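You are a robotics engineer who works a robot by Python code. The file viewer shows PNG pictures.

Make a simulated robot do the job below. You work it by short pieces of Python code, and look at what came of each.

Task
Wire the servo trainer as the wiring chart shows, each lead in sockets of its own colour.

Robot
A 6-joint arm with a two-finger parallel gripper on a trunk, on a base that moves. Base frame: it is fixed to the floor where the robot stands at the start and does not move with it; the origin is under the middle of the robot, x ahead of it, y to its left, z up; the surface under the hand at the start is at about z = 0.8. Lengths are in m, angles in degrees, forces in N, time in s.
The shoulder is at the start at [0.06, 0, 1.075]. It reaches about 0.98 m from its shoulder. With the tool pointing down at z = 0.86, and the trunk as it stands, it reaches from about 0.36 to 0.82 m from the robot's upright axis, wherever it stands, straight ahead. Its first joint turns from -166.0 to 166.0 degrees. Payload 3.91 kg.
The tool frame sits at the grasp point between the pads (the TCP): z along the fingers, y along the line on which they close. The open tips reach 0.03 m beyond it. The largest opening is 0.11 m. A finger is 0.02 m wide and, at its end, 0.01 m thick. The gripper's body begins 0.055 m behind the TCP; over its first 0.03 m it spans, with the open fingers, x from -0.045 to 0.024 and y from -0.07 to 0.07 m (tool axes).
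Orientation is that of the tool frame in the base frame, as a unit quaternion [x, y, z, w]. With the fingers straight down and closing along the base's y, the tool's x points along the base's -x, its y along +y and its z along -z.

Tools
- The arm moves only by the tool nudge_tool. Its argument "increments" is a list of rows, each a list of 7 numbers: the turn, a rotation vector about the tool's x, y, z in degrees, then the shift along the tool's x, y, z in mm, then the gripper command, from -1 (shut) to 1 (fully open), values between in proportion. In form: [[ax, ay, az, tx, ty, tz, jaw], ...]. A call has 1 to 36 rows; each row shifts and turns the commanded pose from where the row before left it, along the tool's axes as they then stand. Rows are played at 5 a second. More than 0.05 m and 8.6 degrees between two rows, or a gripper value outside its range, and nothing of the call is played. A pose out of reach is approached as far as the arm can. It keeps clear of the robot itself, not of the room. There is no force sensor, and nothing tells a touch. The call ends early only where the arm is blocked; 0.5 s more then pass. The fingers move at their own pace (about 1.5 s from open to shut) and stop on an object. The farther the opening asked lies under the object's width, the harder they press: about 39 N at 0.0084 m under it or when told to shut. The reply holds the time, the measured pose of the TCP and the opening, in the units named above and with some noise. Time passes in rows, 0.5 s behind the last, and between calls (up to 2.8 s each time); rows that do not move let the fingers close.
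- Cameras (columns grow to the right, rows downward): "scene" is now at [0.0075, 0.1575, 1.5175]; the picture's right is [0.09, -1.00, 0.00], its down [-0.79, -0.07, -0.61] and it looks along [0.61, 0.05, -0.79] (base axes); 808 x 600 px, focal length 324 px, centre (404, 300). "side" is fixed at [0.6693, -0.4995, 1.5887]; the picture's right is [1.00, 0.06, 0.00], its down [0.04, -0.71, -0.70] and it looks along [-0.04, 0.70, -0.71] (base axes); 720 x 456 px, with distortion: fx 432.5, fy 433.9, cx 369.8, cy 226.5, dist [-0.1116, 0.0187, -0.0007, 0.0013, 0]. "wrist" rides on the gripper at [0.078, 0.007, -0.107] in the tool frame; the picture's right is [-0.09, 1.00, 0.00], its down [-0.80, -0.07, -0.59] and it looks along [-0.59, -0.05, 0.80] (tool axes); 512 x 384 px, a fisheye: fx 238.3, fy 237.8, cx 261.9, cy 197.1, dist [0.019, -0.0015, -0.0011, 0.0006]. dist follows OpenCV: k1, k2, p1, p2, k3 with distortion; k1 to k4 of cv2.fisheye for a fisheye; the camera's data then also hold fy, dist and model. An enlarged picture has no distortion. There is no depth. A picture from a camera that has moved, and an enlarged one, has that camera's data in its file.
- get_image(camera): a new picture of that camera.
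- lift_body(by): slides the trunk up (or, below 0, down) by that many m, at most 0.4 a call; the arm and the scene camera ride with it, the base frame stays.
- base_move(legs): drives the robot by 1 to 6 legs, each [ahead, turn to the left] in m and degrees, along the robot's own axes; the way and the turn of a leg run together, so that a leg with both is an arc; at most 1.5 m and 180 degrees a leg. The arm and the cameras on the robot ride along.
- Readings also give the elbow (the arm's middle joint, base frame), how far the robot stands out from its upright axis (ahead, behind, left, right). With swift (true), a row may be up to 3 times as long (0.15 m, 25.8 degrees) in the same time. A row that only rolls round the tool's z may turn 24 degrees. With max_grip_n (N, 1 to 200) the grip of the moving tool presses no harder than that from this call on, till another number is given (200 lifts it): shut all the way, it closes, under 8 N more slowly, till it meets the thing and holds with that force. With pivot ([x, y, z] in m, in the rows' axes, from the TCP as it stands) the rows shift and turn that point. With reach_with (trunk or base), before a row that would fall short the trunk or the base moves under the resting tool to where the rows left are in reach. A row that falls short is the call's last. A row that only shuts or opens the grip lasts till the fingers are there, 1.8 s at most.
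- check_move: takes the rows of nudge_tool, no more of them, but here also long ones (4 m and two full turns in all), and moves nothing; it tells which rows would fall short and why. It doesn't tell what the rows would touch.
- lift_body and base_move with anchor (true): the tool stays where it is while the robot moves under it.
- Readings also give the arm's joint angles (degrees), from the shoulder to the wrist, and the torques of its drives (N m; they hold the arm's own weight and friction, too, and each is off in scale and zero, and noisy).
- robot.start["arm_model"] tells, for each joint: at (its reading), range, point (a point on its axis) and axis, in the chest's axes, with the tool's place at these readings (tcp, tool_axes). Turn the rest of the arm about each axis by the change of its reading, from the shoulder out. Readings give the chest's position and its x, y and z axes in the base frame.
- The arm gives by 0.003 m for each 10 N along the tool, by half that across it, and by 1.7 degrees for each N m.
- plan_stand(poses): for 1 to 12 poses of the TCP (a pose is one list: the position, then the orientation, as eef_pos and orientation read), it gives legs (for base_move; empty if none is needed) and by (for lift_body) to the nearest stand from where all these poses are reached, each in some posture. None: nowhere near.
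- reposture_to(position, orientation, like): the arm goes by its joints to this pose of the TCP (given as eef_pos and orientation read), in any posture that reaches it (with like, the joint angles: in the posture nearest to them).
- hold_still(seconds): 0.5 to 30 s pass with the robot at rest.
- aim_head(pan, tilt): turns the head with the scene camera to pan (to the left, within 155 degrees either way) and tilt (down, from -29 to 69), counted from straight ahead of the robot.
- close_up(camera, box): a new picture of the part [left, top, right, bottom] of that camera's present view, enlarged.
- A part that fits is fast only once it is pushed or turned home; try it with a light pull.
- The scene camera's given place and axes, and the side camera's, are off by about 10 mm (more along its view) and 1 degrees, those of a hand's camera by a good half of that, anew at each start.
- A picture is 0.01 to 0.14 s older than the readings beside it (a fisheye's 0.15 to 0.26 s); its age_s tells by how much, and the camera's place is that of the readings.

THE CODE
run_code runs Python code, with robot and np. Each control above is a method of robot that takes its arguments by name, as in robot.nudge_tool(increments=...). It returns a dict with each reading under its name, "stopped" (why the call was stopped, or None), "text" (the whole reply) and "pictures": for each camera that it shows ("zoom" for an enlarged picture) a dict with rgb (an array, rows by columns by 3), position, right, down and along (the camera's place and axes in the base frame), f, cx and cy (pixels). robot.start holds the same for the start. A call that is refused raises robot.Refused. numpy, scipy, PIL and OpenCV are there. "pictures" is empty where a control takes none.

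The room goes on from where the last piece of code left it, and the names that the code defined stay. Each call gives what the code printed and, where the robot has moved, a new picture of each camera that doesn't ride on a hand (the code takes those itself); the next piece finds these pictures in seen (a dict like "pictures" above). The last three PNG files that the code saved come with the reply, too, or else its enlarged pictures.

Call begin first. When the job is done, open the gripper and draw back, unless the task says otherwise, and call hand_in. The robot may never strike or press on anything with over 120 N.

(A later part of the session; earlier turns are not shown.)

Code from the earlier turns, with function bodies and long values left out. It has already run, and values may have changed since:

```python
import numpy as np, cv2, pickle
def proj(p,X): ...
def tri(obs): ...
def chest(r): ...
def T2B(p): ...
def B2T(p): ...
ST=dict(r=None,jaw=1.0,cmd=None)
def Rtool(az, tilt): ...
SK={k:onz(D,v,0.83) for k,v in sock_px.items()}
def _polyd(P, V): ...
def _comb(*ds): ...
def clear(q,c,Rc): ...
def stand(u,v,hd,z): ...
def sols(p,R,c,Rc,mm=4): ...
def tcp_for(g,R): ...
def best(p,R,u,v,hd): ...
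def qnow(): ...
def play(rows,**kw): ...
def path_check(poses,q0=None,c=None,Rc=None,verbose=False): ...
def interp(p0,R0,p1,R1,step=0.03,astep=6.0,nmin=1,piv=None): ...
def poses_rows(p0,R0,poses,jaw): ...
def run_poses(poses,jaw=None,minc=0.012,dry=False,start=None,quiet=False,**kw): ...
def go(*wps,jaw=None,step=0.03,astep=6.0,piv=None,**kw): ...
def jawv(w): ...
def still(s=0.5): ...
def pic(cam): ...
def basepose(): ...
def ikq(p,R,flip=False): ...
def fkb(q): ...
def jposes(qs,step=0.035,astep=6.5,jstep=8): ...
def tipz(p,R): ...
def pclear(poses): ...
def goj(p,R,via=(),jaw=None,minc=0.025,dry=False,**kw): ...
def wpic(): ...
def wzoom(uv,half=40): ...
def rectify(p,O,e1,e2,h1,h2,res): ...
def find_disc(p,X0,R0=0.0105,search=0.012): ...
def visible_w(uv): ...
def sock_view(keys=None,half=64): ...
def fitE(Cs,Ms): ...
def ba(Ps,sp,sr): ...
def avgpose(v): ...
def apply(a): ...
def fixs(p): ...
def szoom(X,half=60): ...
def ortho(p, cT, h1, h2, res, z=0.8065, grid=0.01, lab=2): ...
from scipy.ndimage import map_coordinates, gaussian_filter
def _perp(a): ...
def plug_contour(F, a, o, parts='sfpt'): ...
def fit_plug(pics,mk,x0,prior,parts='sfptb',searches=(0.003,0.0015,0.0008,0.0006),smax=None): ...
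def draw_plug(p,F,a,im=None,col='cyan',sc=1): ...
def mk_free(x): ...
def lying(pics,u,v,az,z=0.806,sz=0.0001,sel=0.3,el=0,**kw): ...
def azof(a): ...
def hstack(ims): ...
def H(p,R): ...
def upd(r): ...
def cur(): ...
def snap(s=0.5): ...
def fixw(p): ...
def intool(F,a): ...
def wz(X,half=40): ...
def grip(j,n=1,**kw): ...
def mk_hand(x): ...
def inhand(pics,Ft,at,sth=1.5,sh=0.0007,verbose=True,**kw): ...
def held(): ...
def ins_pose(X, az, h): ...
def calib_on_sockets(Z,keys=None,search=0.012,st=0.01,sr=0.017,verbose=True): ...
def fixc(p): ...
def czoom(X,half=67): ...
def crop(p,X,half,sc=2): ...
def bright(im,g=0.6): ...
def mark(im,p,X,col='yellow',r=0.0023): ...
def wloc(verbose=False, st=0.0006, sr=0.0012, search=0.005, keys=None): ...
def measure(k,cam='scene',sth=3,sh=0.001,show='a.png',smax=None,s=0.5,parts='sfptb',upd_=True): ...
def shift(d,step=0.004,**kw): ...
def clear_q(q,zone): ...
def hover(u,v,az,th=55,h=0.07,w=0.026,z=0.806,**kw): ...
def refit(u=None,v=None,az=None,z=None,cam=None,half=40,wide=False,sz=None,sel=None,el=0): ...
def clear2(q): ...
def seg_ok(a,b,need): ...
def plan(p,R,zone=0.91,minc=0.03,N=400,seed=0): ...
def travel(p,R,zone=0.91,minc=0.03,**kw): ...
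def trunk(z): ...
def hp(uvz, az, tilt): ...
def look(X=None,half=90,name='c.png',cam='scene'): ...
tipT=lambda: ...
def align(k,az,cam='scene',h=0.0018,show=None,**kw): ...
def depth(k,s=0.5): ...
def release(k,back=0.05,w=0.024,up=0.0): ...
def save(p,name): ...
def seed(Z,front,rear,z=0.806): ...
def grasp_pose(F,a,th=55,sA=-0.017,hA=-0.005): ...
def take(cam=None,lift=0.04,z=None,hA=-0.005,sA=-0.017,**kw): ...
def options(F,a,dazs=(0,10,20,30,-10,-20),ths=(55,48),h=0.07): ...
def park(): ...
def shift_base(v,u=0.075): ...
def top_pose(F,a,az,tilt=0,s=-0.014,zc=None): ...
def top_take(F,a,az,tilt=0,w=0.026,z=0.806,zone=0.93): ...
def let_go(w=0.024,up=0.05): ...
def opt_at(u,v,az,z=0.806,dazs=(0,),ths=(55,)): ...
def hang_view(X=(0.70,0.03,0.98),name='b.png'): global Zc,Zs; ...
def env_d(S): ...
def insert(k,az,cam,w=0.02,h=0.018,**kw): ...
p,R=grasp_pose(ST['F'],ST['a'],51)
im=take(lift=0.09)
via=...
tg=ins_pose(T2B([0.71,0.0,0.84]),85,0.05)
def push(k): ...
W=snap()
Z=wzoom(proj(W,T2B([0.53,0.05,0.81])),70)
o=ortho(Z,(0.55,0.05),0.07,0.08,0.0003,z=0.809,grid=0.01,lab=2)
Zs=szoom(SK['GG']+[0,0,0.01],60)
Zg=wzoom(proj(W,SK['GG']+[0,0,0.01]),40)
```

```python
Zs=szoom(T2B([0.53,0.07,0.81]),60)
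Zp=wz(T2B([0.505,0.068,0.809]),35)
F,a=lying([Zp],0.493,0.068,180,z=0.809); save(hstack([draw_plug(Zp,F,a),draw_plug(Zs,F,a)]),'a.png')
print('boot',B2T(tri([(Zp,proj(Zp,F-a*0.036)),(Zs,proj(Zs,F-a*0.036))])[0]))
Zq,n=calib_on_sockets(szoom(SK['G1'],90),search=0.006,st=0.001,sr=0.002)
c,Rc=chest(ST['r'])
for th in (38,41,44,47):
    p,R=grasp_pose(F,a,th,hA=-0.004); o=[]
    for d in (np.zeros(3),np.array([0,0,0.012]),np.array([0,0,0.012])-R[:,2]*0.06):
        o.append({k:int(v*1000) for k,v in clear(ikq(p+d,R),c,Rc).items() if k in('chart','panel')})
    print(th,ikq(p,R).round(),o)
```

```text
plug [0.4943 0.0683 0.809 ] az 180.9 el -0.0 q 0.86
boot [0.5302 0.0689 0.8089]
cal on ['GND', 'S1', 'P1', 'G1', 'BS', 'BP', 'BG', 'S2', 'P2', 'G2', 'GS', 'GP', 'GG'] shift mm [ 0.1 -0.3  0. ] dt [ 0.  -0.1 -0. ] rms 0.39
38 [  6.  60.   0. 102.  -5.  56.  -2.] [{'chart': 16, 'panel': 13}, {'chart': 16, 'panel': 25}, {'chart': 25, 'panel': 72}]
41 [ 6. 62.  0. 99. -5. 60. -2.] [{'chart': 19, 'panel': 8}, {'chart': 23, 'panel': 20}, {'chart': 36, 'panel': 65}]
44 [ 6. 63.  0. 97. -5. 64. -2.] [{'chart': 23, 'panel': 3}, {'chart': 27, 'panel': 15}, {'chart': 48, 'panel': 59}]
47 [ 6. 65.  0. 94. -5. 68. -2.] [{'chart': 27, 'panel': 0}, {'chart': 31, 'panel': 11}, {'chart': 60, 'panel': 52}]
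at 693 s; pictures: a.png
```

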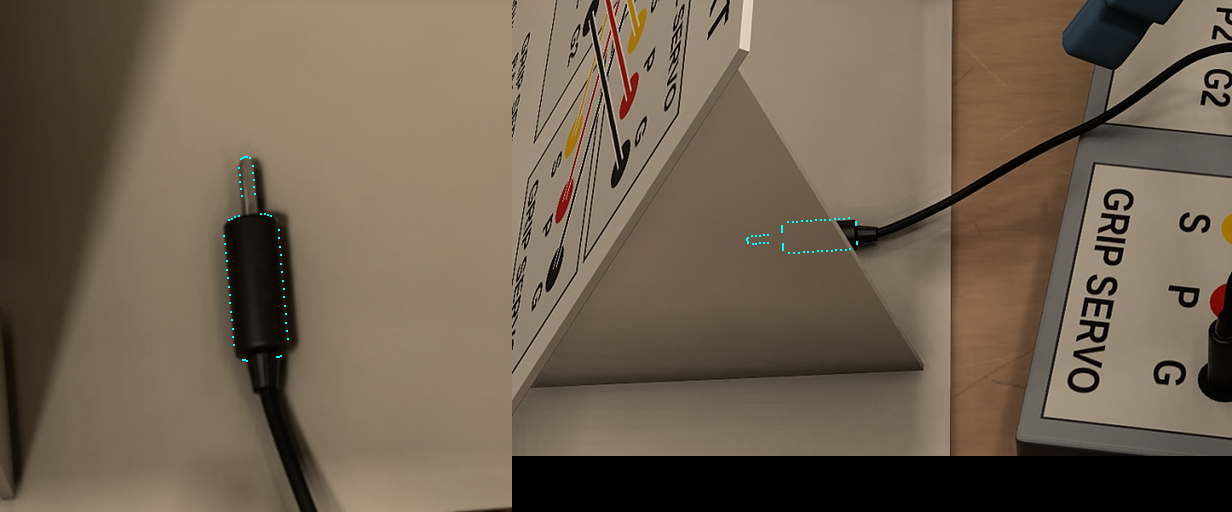

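```python
ST['th']=39; ST['daz']=0; ST['F'],ST['a']=F,a
p,R=grasp_pose(F,a,39,hA=-0.004)
grip(jawv(0.026))
go((p+[0,0,0.012]-R[:,2]*0.11,R),(p+[0,0,0.012]-R[:,2]*0.02,R),step=0.012,astep=3)
snap(); refit(z=0.809)
im=take(z=0.809,lift=0.01,hA=-0.004); save(im,'a.png')
p,R=cur(); go((p-R[:,2]*0.13,R),step=0.012)
Zs=szoom(T2B([0.64,0.03,0.87]),110); save(Zs,'b.png')
```

```text
at [0.5348 0.0684 0.8612] err mm [-0.2 -0.5 -1. ] deg [0.29 0.04 0.15] open 0.026 minclear ('chart', np.float64(0.023))
plug [0.4935 0.0679 0.809 ] az -179.7 el -0.2 q 0.79
plug [0.4939 0.0683 0.809 ] az -176.9 el 0.3 q 0.68
opening 0.0112
inhand F [ 7.39  0.39 39.04] tip [18.24  0.7  47.89] th 39.2 psi 1.3 q 0.67
at [0.604  0.0738 0.9452] err mm [-0.2  0.8 -0.9] deg [0. 0. 0.] open 0.0112 minclear ('chart', np.float64(0.022))
at 706 s; pictures: scene, side, a.png, b.png
```

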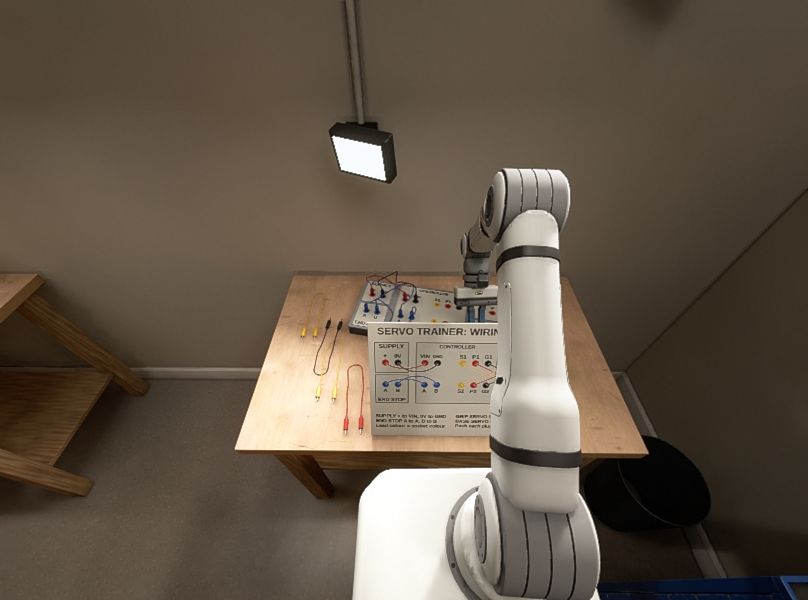

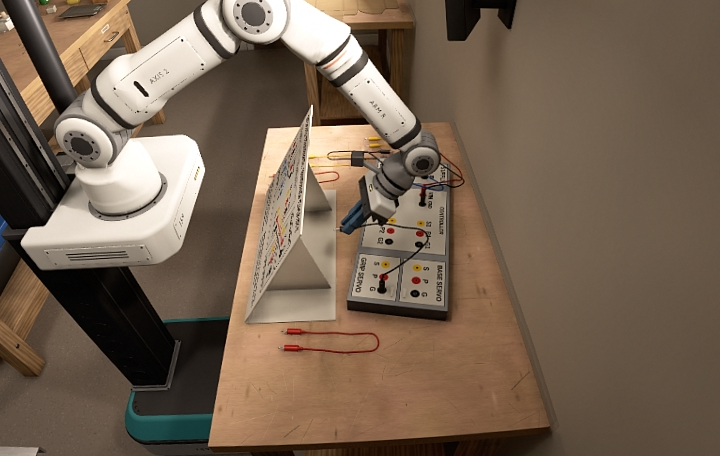

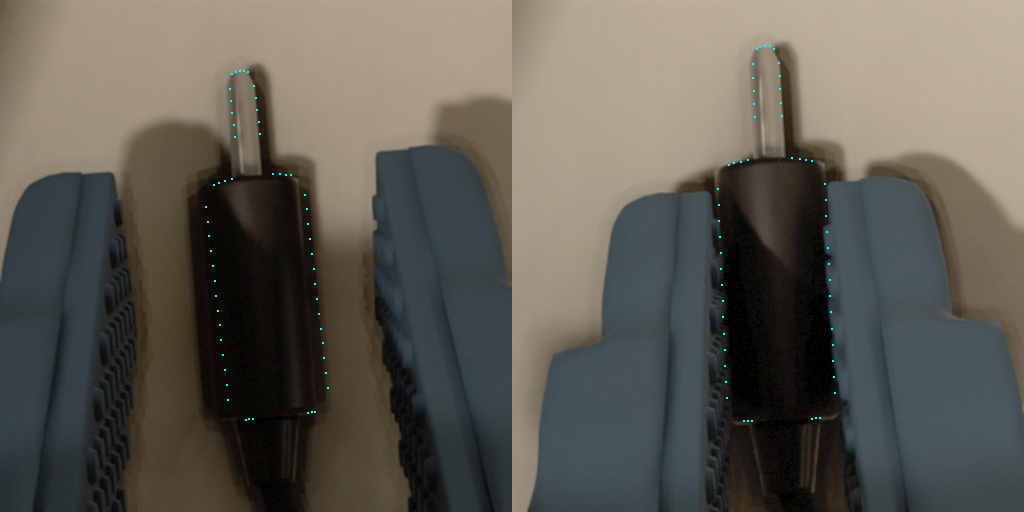

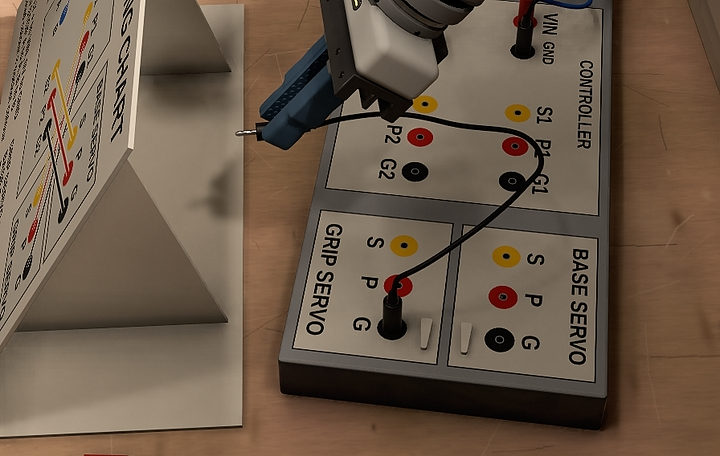

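```python
via=[hp([0.68,0.13,0.97],180,25),hp([0.80,0.05,0.97],200,10),hp([0.82,-0.10,0.96],230,15),hp([0.76,-0.24,0.90],262,30)]
tg=hp([0.735,-0.275,0.83],265,39)
goj(*tg,via=via,dry=True); goj(*tg,via=via,step=0.015,astep=4)
go(hp([0.735,-0.275,0.807],265,39),step=0.005,quiet=True)
let_go(w=0.026,up=0.06)
F,a=mk_free(np.array([0.735,-0.275,0.806,np.radians(265)/20,0]))
im=hover(*B2T(F)[:2],azof(a),th=54,w=0.026,zone=0.90,h=0.06)
save(hstack([im,szoom(T2B([0.70,-0.15,0.84]),120)]),'a.png')
```

```text
0.028 {'ok': True, 'mm': np.float64(36.6), 'jump': np.float64(7.3), 'cl': {'chart': np.float64(0.094), 'wall': np.float64(0.032), 'lamp': np.float64(0.088), 'panel': np.float64(0.081), 'table': np.float64(0.072)}, 'q': array([ 21.5,  70.2,   0. ,  69.2, -58.2,  45.4, -61.5])} 23
at [ 0.7376 -0.2457  0.8566] err mm [-0.4 -0.8  0.9] deg [0.11 0.1  0.25] open 0.0112 minclear ('wall', np.float64(0.032))
at [ 0.739  -0.2389  0.8863] err mm [ 1.   0.9 -0.4] deg [ 0.23  0.18 -0.42] open 0.026 minclear ('panel', np.float64(0.078))
at 721 s; pictures: scene, side, a.png
```

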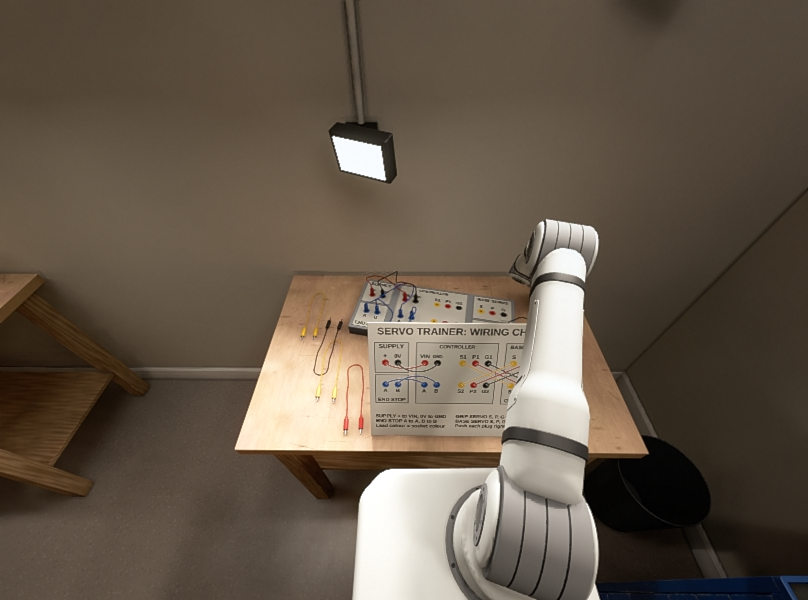

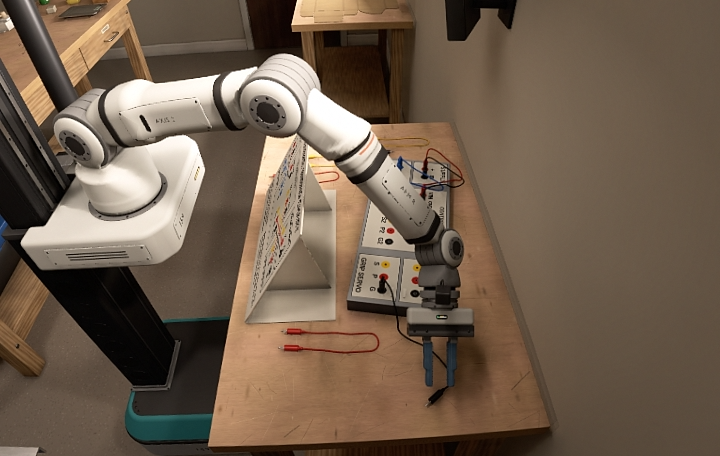

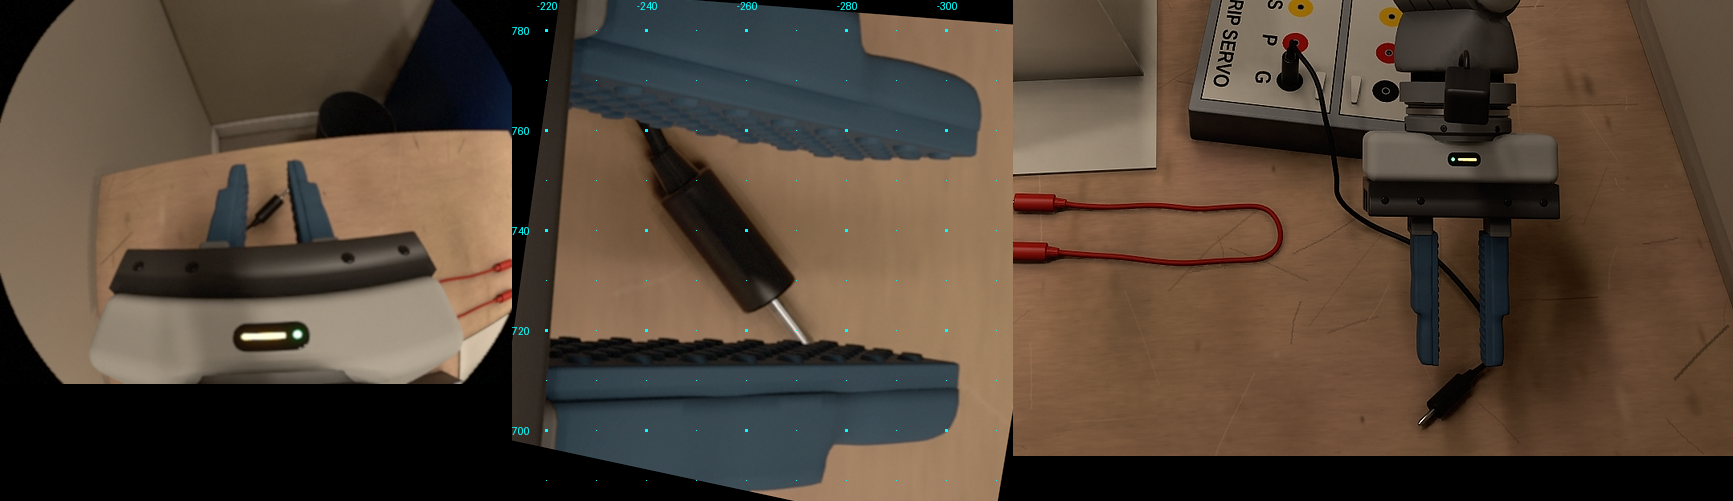

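```python
refit(0.7265,-0.265,-143); ST['th']=52; ST['daz']=32
options(ST['F'],ST['a'],dazs=(32,),ths=(52,))
p,R=grasp_pose(ST['F'],ST['a'],52); go((p+[0,0,0.05],R),quiet=True,jaw=jawv(0.036))
im=take(lift=0.09); save(im,'a.png')
via=[hp([0.73,-0.23,0.93],-125,25),hp([0.73,-0.22,0.94],180,0),hp([0.73,-0.19,0.94],120,-15),ins_pose(T2B([0.72,-0.10,0.84]),90,0.07)]
tg=ins_pose(T2B([0.72,0.0,0.84]),85,0.05)
goj(*tg,via=via,step=0.015,astep=4)
go(ins_pose(T2B([0.745,0.12,0.84]),85,0.035),ins_pose(SK['G1'],85,0.025),piv=tipT(),step=0.012)
W=snap(); Zs=szoom(T2B([0.70,-0.0,0.86]),110); save(hstack([W,Zs]),'b.png')
```

```text
plug [ 0.7271 -0.2645  0.806 ] az -142.3 el 0.0 q 0.79
52 32 [ 18.  84.   0.  49. -58.  67. -53.] mm 34 {'chart': 33, 'wall': 94, 'lamp': 302, 'panel': 35, 'table': 27}
plug [ 0.7279 -0.2649  0.806 ] az -142.1 el -0.2 q 0.81
opening 0.0109
inhand F [ 4.68 -0.08 40.95] tip [13.25 -0.36 52.01] th 52.2 psi -1.2 q 0.89
at [0.7232 0.0234 0.9391] err mm [ 1.5  2.1 -0.1] deg [-0.1  -0.31  0.13] open 0.0109 minclear ('wall', np.float64(0.097))
at [0.756  0.1094 0.9116] err mm [ 0.9 -2.4 -2.6] deg [0.25 0.21 0.19] open 0.0109 minclear ('lamp', np.float64(0.072))
at 745 s; pictures: scene, side, a.png, b.png
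```

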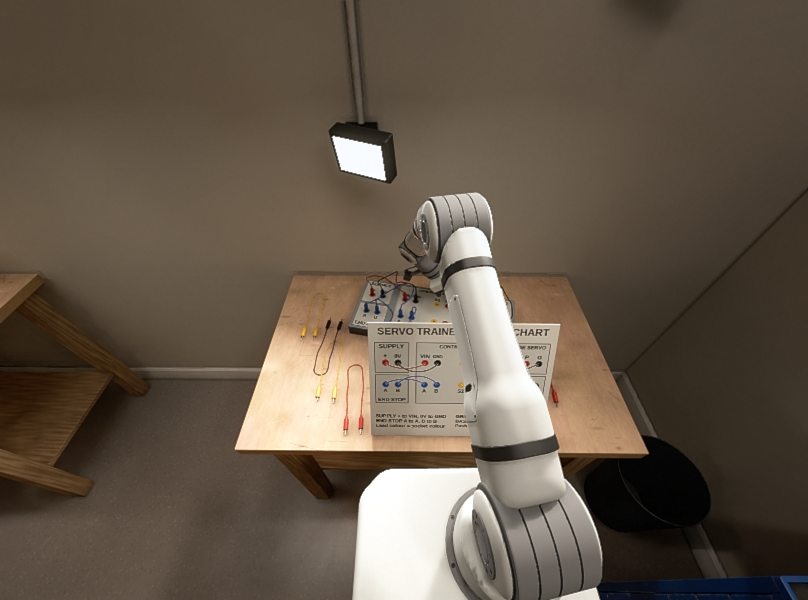

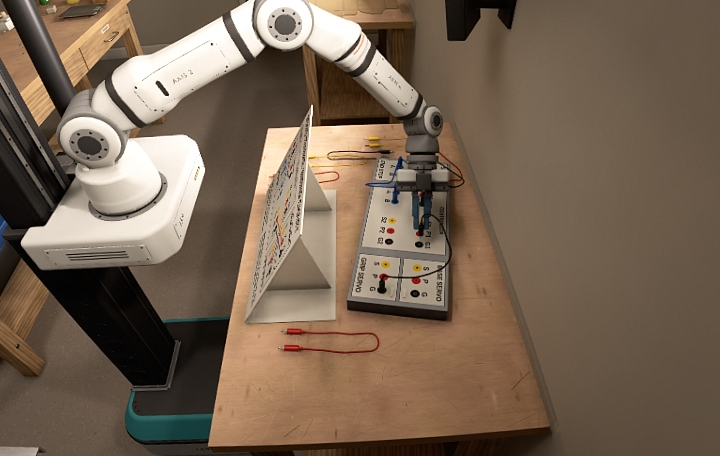

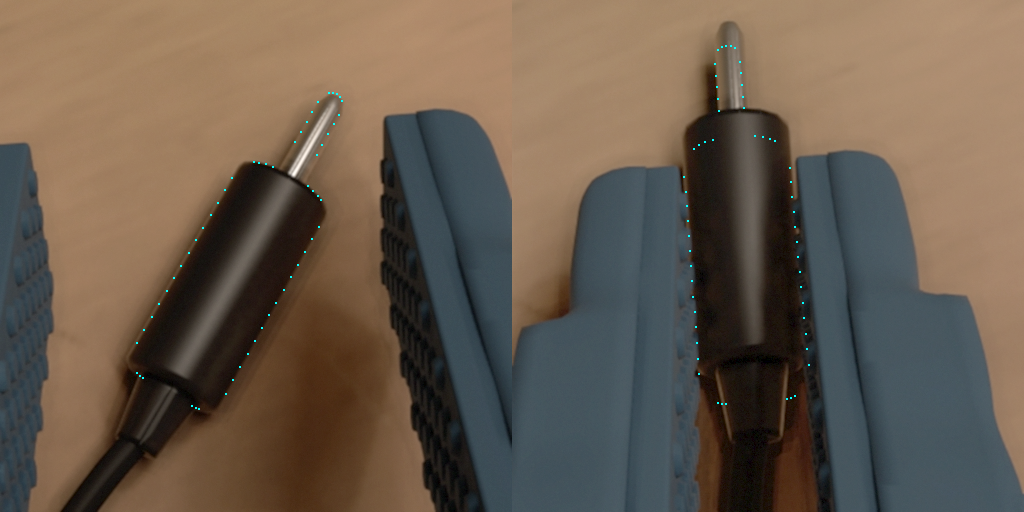

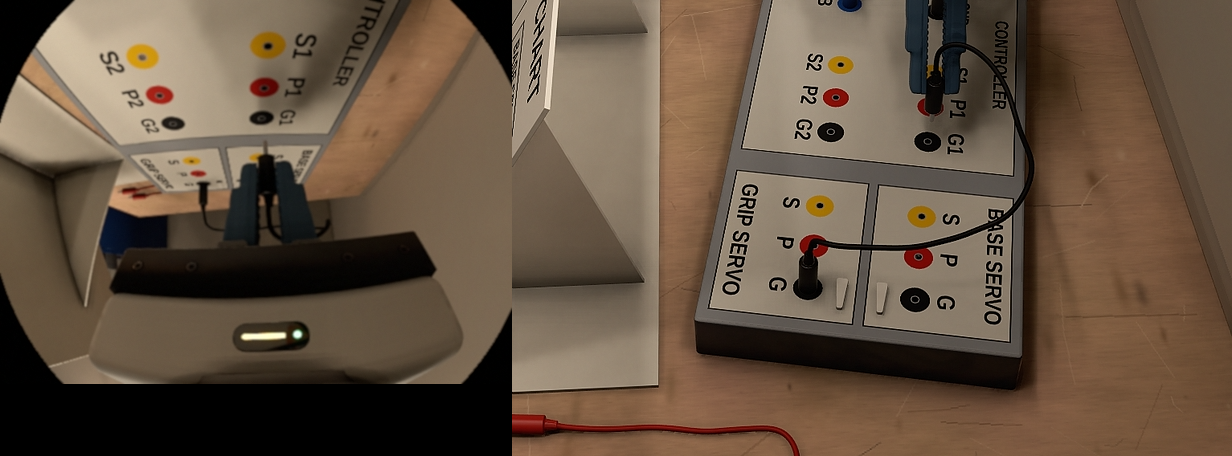

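```python
def axial(Z,Ft,at,rng=0.006):
    im=gaussian_filter(np.sqrt(Z['rgb'].astype(np.float32)+8),(1.2,1.2,0)); p,R=cur(); best=[]
    for s in np.arange(-rng,rng+1e-6,0.0002):
        F=p+R@(Ft+at*s); a=R@at; P,N,L=plug_contour(F,a,Z['position'],'ft'); uv=proj(Z,P); n=proj(Z,P+N*1e-4)-uv; n/=np.linalg.norm(n,axis=1)[:,None]
        v=lambda q:np.stack([map_coordinates(im[...,c],[q[:,1],q[:,0]],order=1,mode='nearest') for c in range(3)],-1)
        g=np.linalg.norm(v(uv+2*n)-v(uv-2*n),axis=1); best.append((np.sqrt(np.median(g[L=='f']))+np.sqrt(np.median(g[L=='t'])),s))
    return max(best)[1]
def reseat():
    snap(); Z=wz(held()[0],45); s=axial(Z,ST['Ft'],ST['at']); print('axial mm %.1f'%(s*1000)); ST['Ft']=ST['Ft']+ST['at']*s
def insert(k,az,cam,w=0.02,h=0.018,**kw):
    reseat(); go(ins_pose(SK[k],az,h),piv=tipT(),step=0.012,astep=3,quiet=True)
    measure(k,cam=cam,sth=2,show=None); i0=ST['im']
    align(k,az,cam=None,sth=0.4,sh=0.00015); save(hstack([i0,ST['im0']]),'a.png'); im=push(k)
    save(hstack([im,release(k,w=w,**kw)]),'b.png')
reseat(); e=measure('G1',cam='side',sth=2)
```

```text
axial mm 3.4
inhand F [ 7.39  0.05 42.23] tip [16.08  0.09 53.2 ] th 51.6 psi 0.2 q 0.79
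  tip-socket mm [ 1.14 -0.05 20.47] lean deg [0.8 0.7] n 6 7
at 746 s; pictures: scene, side, a.png
```

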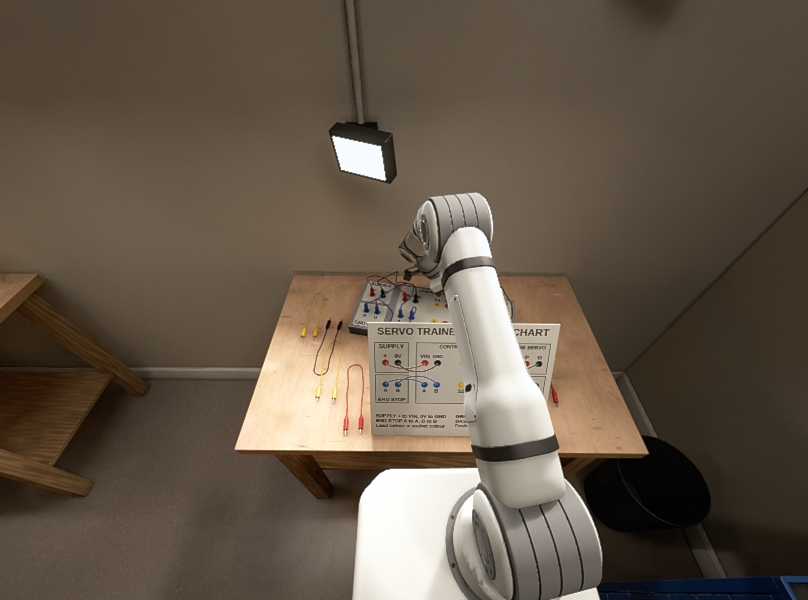

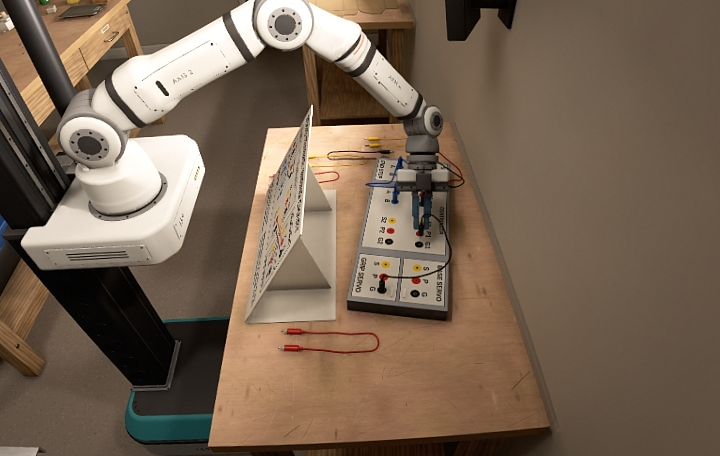

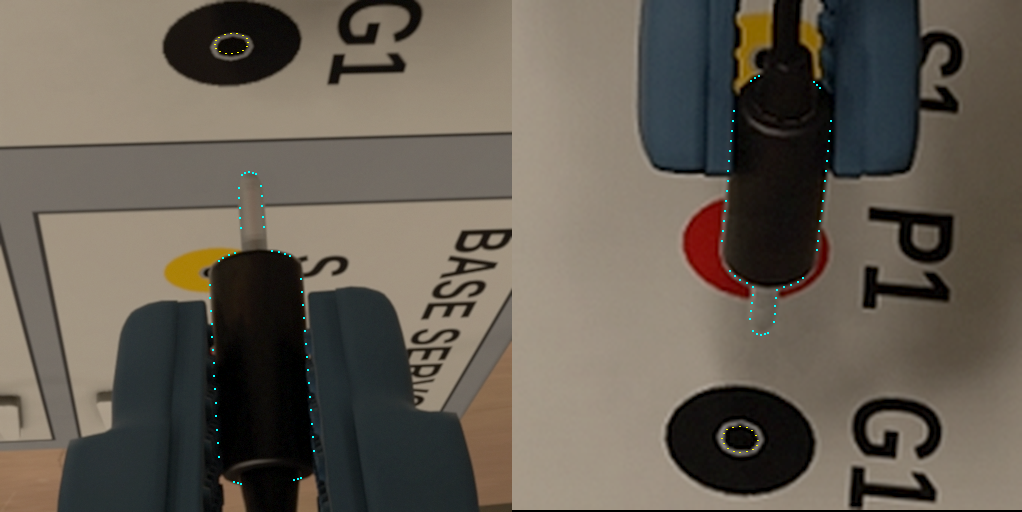

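```python
insert('G1',85,'side')
save(szoom(T2B([0.72,0.02,0.86]),100),'c.png')
```

```text
axial mm -0.0
inhand F [ 7.51  0.16 41.95] tip [16.22  0.25 52.91] th 51.5 psi 0.4 q 0.82
  tip-socket mm [-0.07  0.64 19.07] lean deg [0.2 0. ] n 5 7
inhand F [ 7.5   0.12 42.  ] tip [16.18  0.29 52.98] th 51.7 psi 0.7 q 0.84
  tip-socket mm [-0.5   0.65  4.09] lean deg [ 0.6 -0.1] n 5 0
inhand F [ 7.56  0.13 42.02] tip [16.26  0.27 52.99] th 51.6 psi 0.6 q 0.77
  tip-socket mm [-0.33 -0.29  1.73] lean deg [0.5 0.1] n 5 0
  tip mm [ 0.06 -0.24 -5.01] n 4 rear slip -0.6 tq -32.91 open 0.0109
  tip mm [  0.04  -0.21 -14.17] n 3 rear slip -0.0 tq -24.98 open 0.0109
  tip mm [  0.08  -0.2  -14.16] n 3 rear slip -0.1 tq -21.65 open 0.0109
  tip mm [  0.1    0.02 -14.05] n 3 rear slip -0.2 tq -38.02 open 0.0109
depths mm [ 4.5 14.1 14.1 13.8] rise under pull 0.3
at 760 s; pictures: scene, side, a.png, b.png, c.png
```

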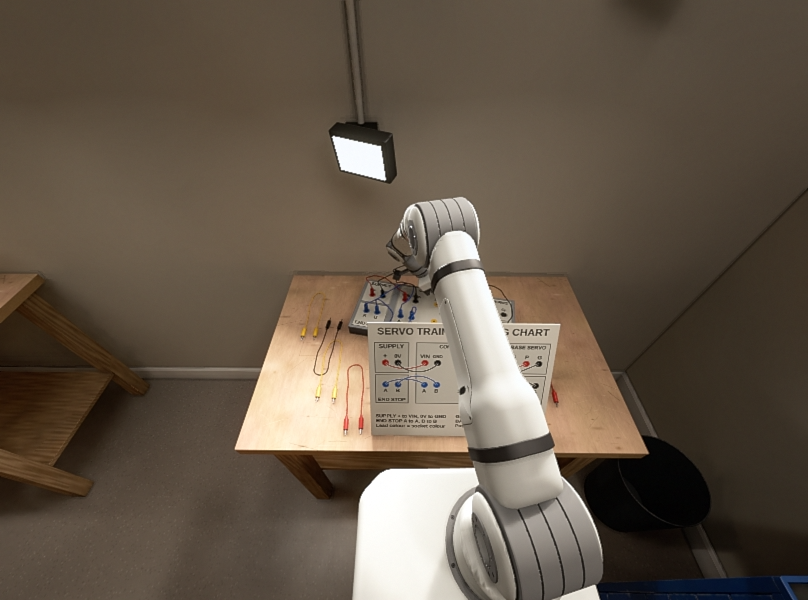

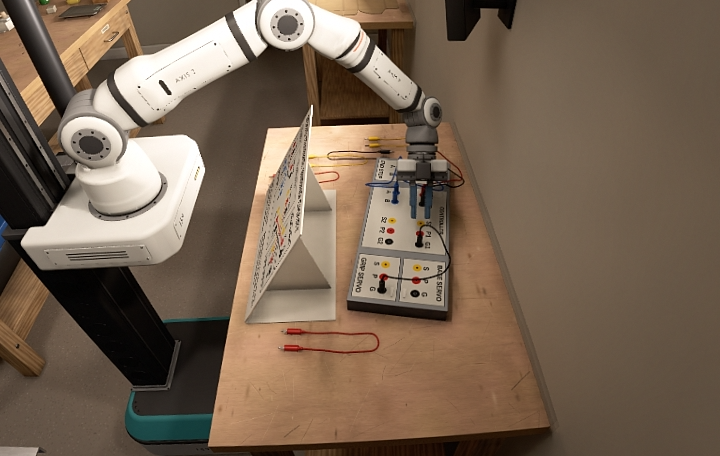

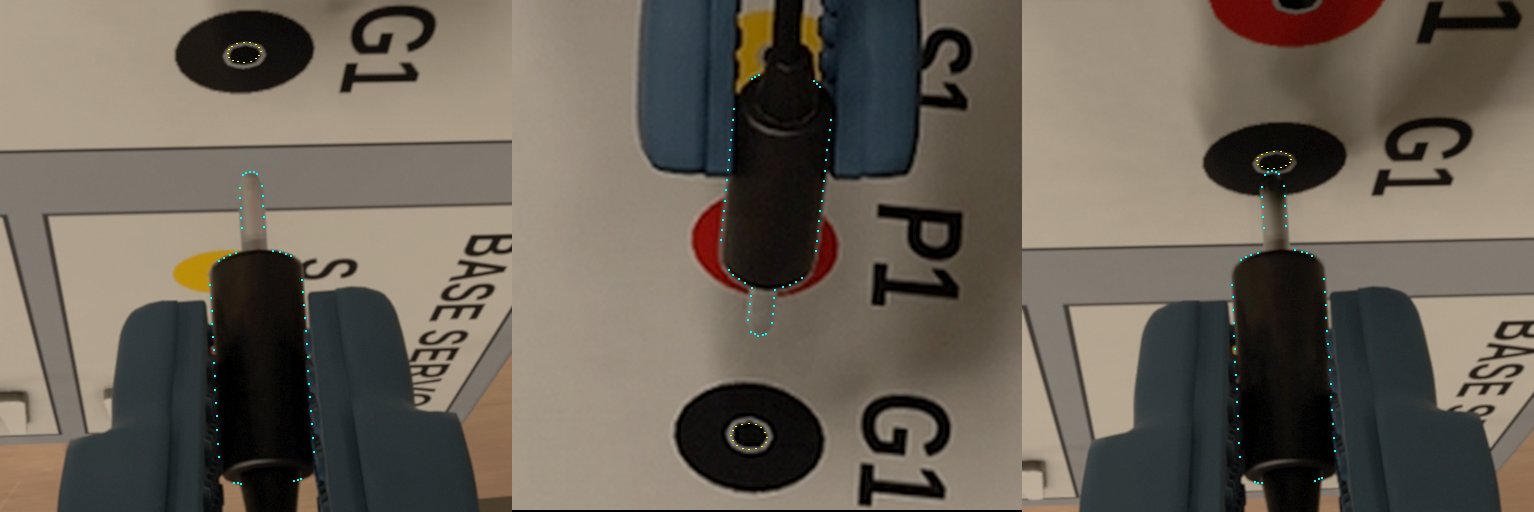

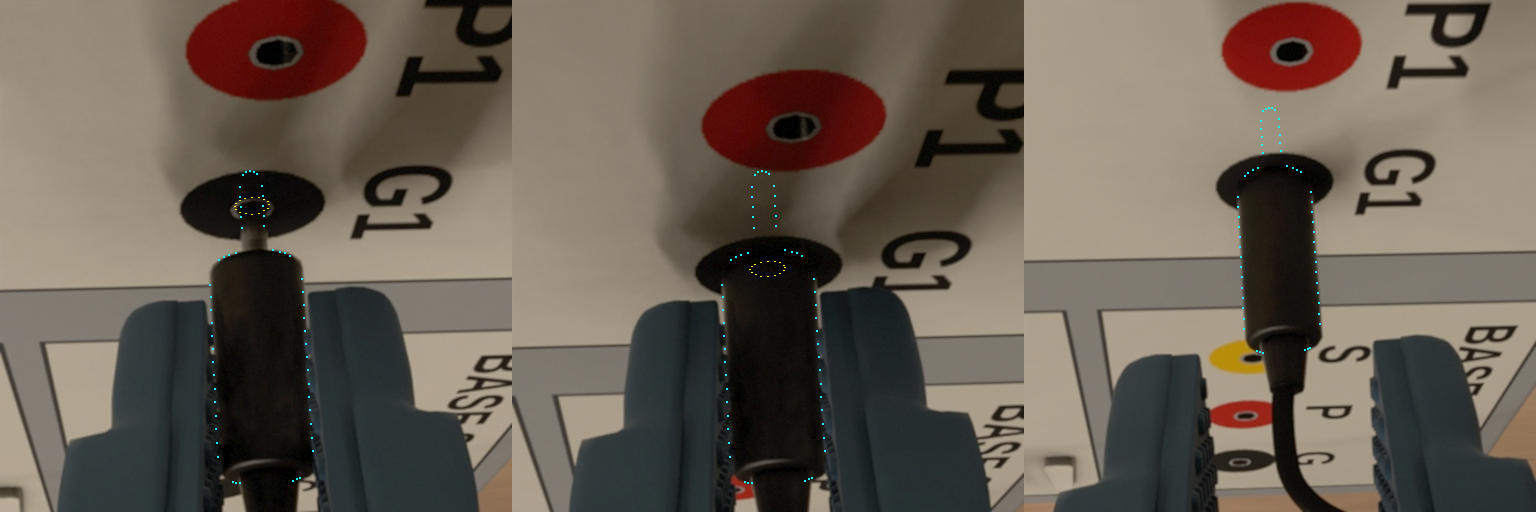

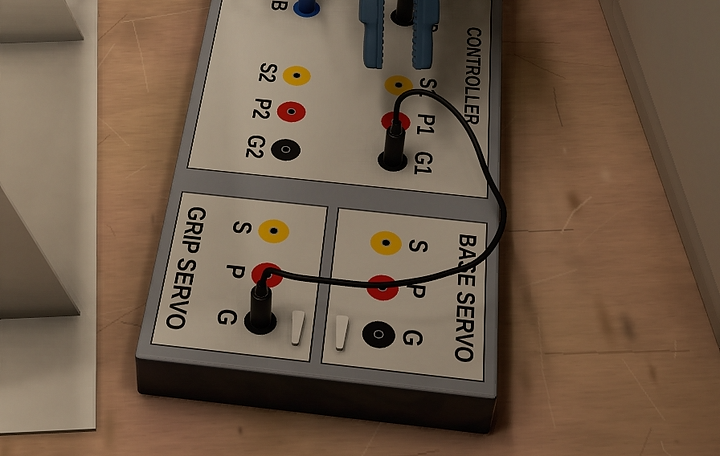

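```python
shift([0,0,0.04],step=0.02)
travel(T2B([0.66,0.30,1.10]),Rtool(180,0),zone=0.93)
opt_at(0.724,0.466,-8,dazs=(0,-10))
im=hover(0.724,0.466,-8,th=55,w=0.026,zone=0.93,h=0.08); im2=refit()
save(hstack([im,im2]),'a.png'); print(qnow())
```

```text
end clearances [ 0.169  0.113  0.04   0.065  0.105 -0.025] [0.122 0.238 0.103 0.204 0.244 0.114]
at [0.6606 0.2982 1.0998] err mm [ 0.6 -1.8 -0.2] deg [-0.1  -0.24 -0.01] open 0.0198 minclear ('lamp', np.float64(0.034))
(0.724, 0.466, -8) 55 0 [ -43.   69.    0.   93. -114.   45.  -21.] mm 49 {'chart': 73, 'wall': 282, 'lamp': 271, 'panel': 43, 'table': 22}
55 -10 [-45.  70.   0.  87. -98.  48. -28.] mm 48 {'chart': 92, 'wall': 268, 'lamp': 271, 'panel': 51, 'table': 22}
at [0.6858 0.4726 0.9075] err mm [-2.7  1.6  1.1] deg [ 0.17 -0.08 -0.17] open 0.026 minclear ('chart', np.float64(0.083))
plug [0.7228 0.467  0.806 ] az -8.3 el -0.4 q 0.93
[ -43.7   58.2    0.    98.8 -110.3   43.4  -26.6]
at 772 s; pictures: scene, side, a.png
```

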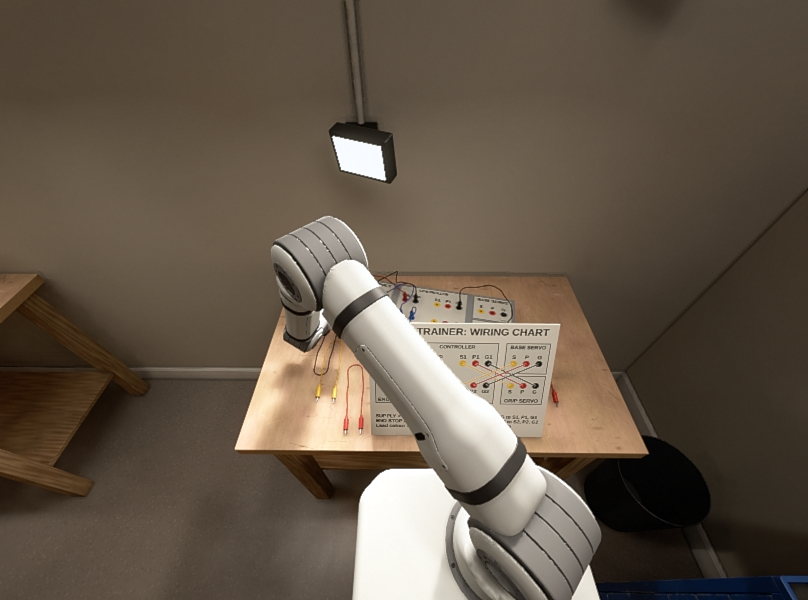

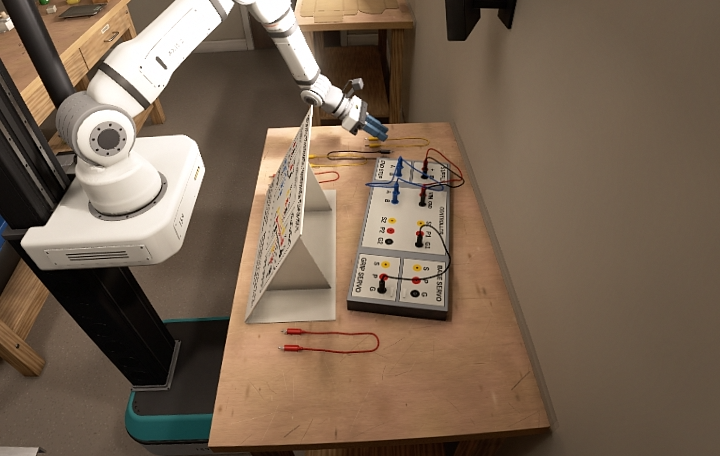

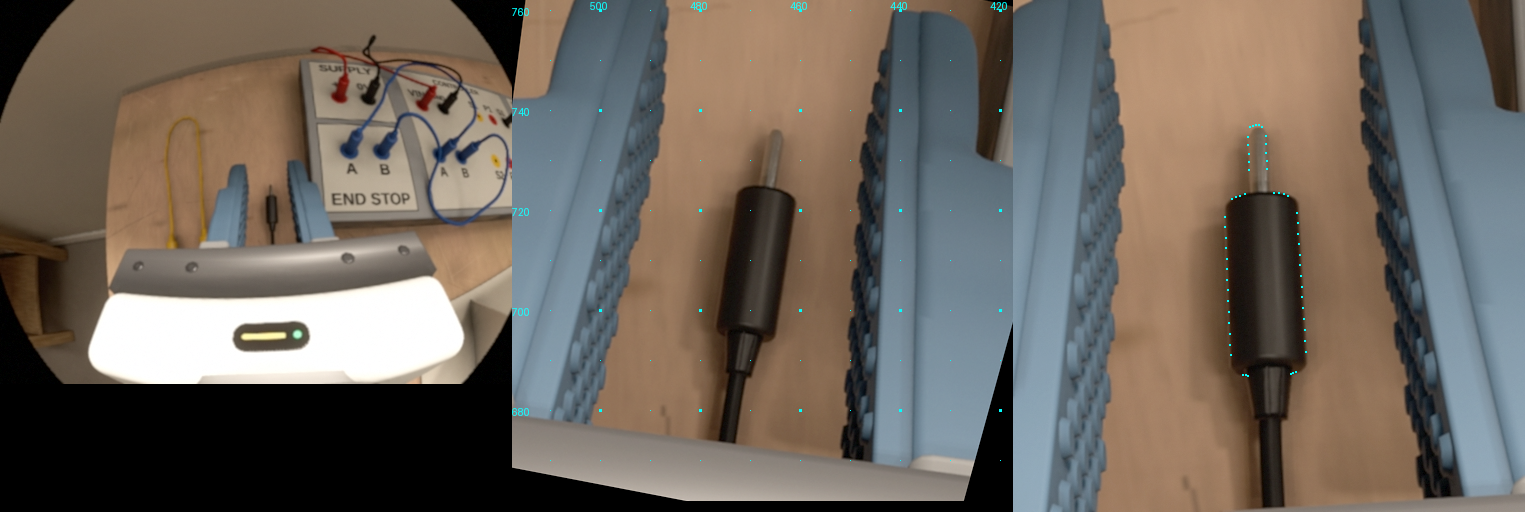

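```python
grip(jawv(0.022))
im=take(lift=0.06); save(im,'a.png')
via=[hp([0.66,0.48,0.93],-30,50),hp([0.57,0.49,0.97],-90,25),hp([0.49,0.50,0.96],-150,10)]
tg=hp([0.43,0.52,0.93],180,10)
goj(*tg,via=via,dry=True); goj(*tg,via=via,step=0.015,astep=4)
W=snap(); Zs=szoom(T2B([0.58,0.52,0.84]),90); save(hstack([W,Zs]),'b.png')
```

```text
plug [0.7221 0.4667 0.8059] az -8.6 el -0.3 q 0.84
opening 0.0106
inhand F [ 3.14 -0.07 42.18] tip [10.84 -0.16 53.87] th 56.7 psi -0.4 q 0.61
0.04 {'ok': True, 'mm': np.float64(41.6), 'jump': np.float64(8.0), 'cl': {'chart': np.float64(0.089), 'wall': np.float64(0.282), 'lamp': np.float64(0.201), 'panel': np.float64(0.1), 'table': np.float64(0.099)}, 'q': array([-49. ,  39.9,   0. , 105.4,  11.4,  41.8,  40.7])} 32
at [0.4416 0.5205 0.97  ] err mm [ 1.2  0.4 -1. ] deg [ 0.33 -0.21 -0.24] open 0.0105 minclear ('chart', np.float64(0.089))
at 792 s; pictures: scene, side, a.png, b.png
```

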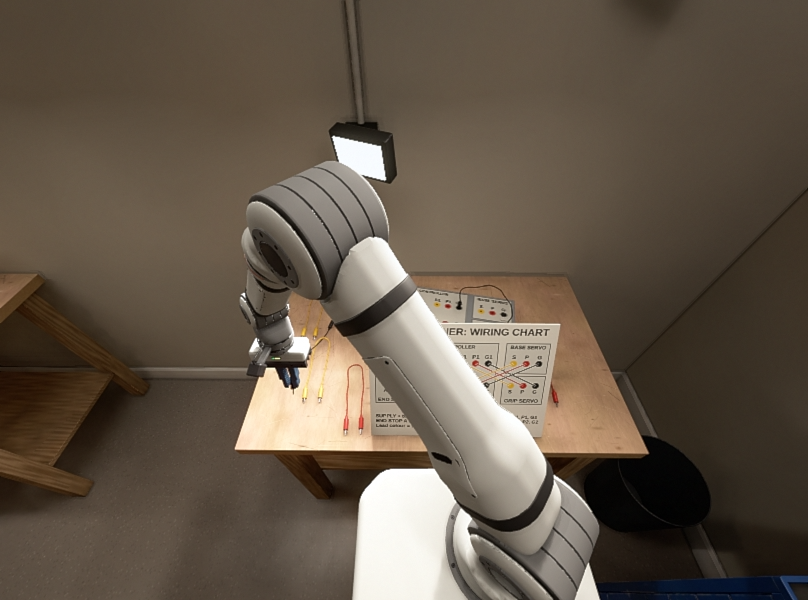

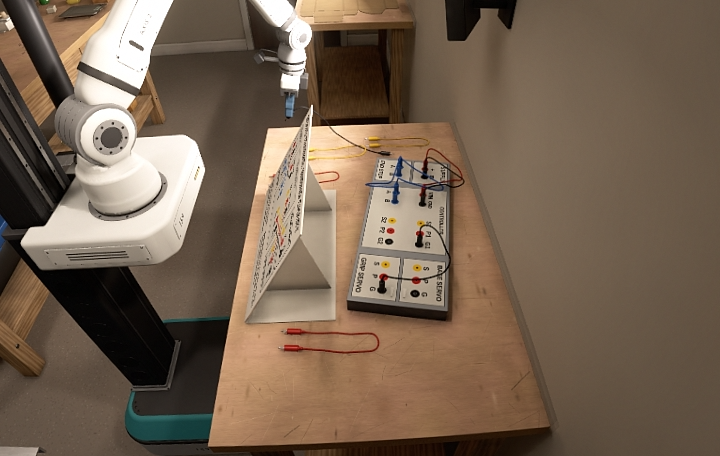

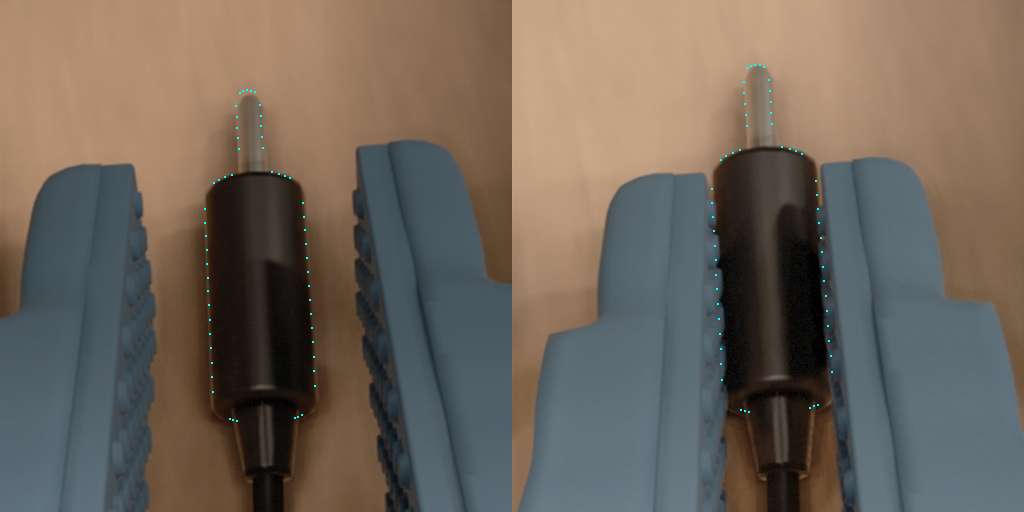

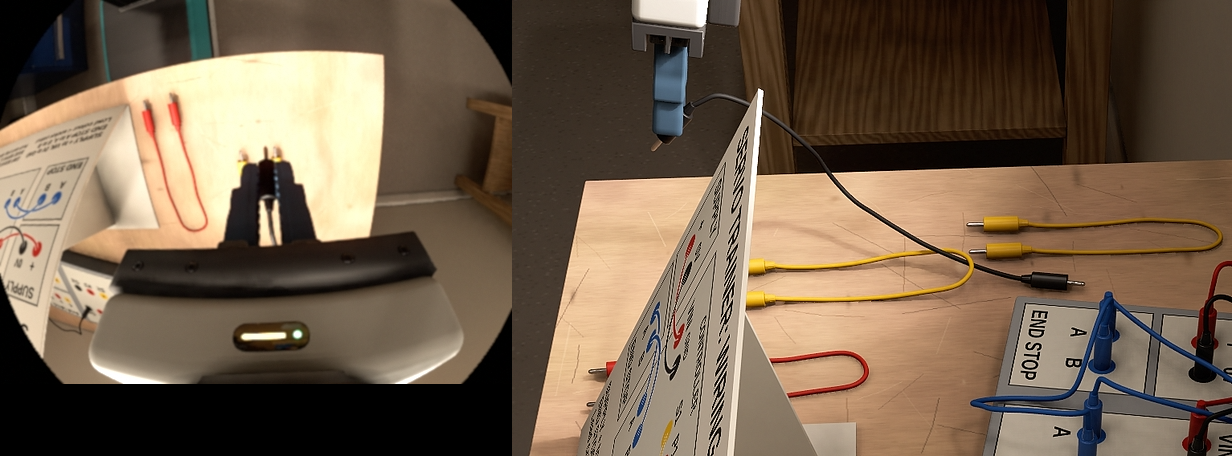

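```python
import glob
fs=sorted(glob.glob('lib*.py'),key=lambda f:int(f[3:-3] or 0))
import inspect
W=snap()
X=T2B([0.6,0.5,0.82])
a=szoom(X,110); b=czoom(X,130)
save(hstack([bright(a,0.8),bright(b,0.8)]),'a.png'); save(bright(W,0.8),'b.png')
print(B2T(held()[0]),azof(held()[1]),ST['r']['opening'],qnow())
```

```text
[0.4304 0.5223 0.9279] -179.30496304328713 0.0105 [-49.1  40.2   0.  104.9  11.   42.   41.4]
at 796 s; pictures: scene, side, a.png, b.png
```

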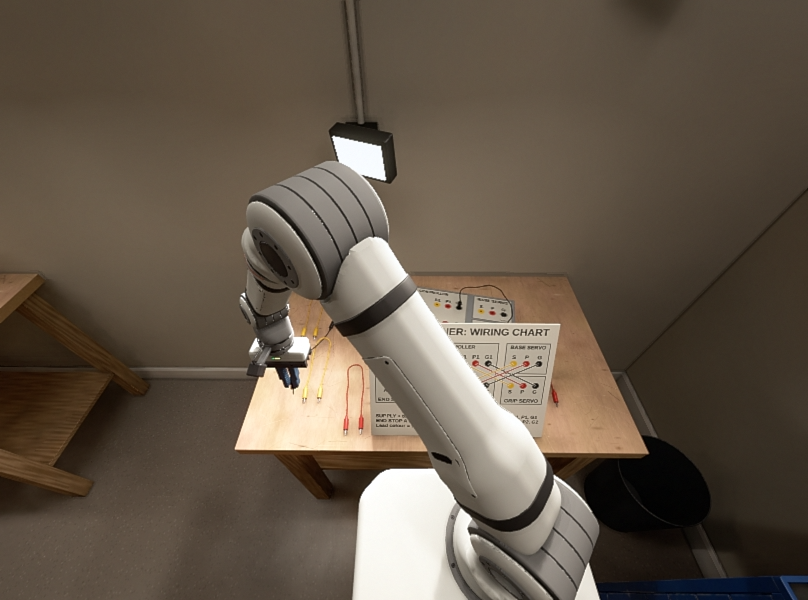

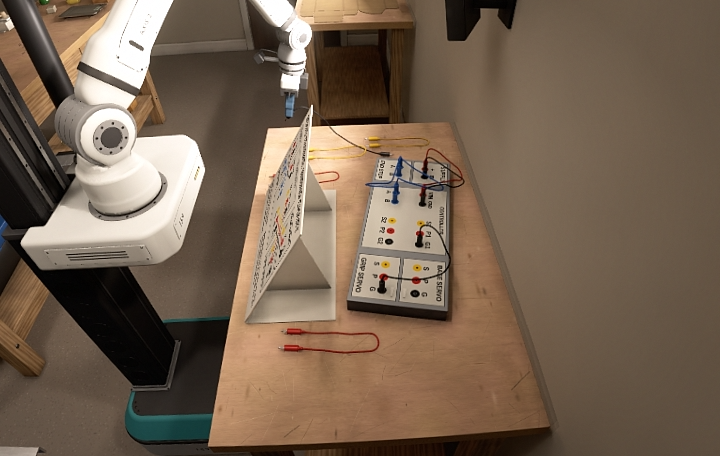

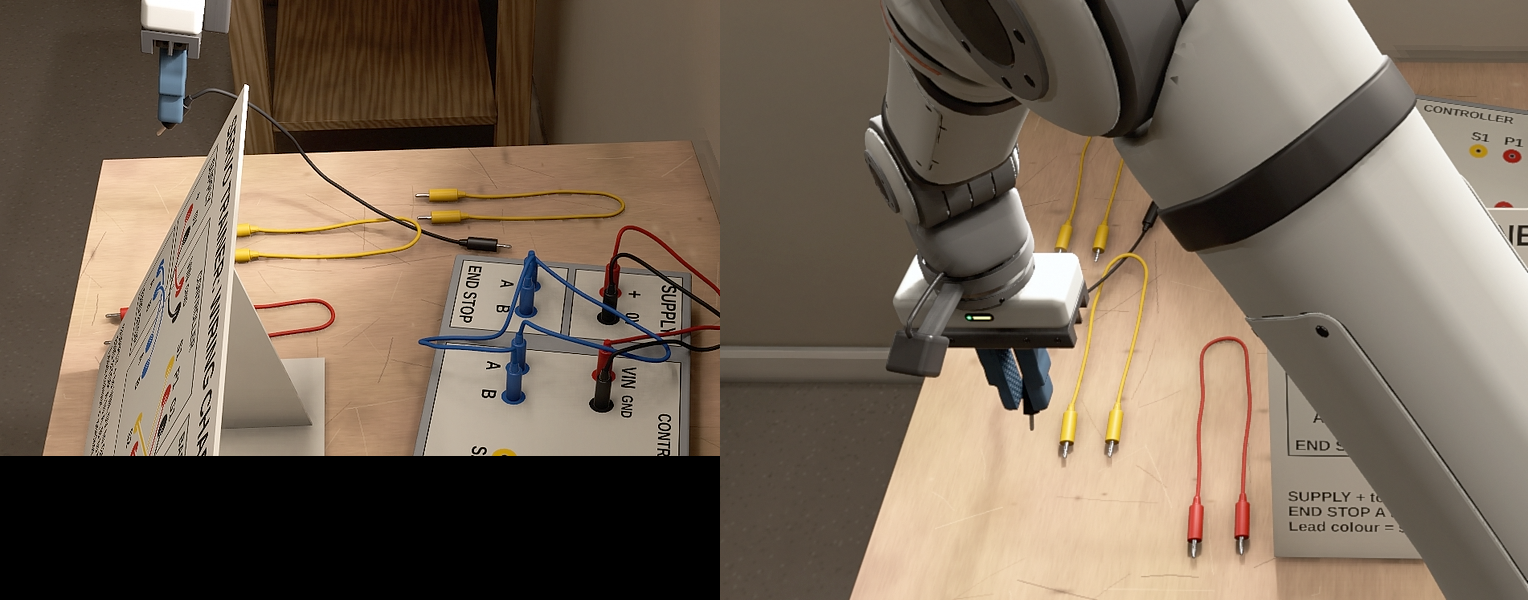

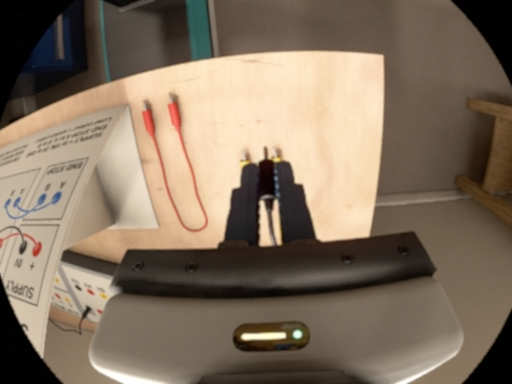

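```python
go(hp([0.37,0.52,0.96],180,10),step=0.008)
still(0.5)
X=T2B([0.58,0.5,0.82])
a=szoom(X,70); b=czoom(X,70)
save(hstack([bright(a,0.8),bright(b,0.8)]),'a.png')
```

```text
at [0.3786 0.5181 1.0022] err mm [-1.8 -2.   1.2] deg [-0.15  0.22 -0.28] open 0.0105 minclear ('chart', np.float64(0.105))
at 799 s; pictures: scene, side, a.png
```

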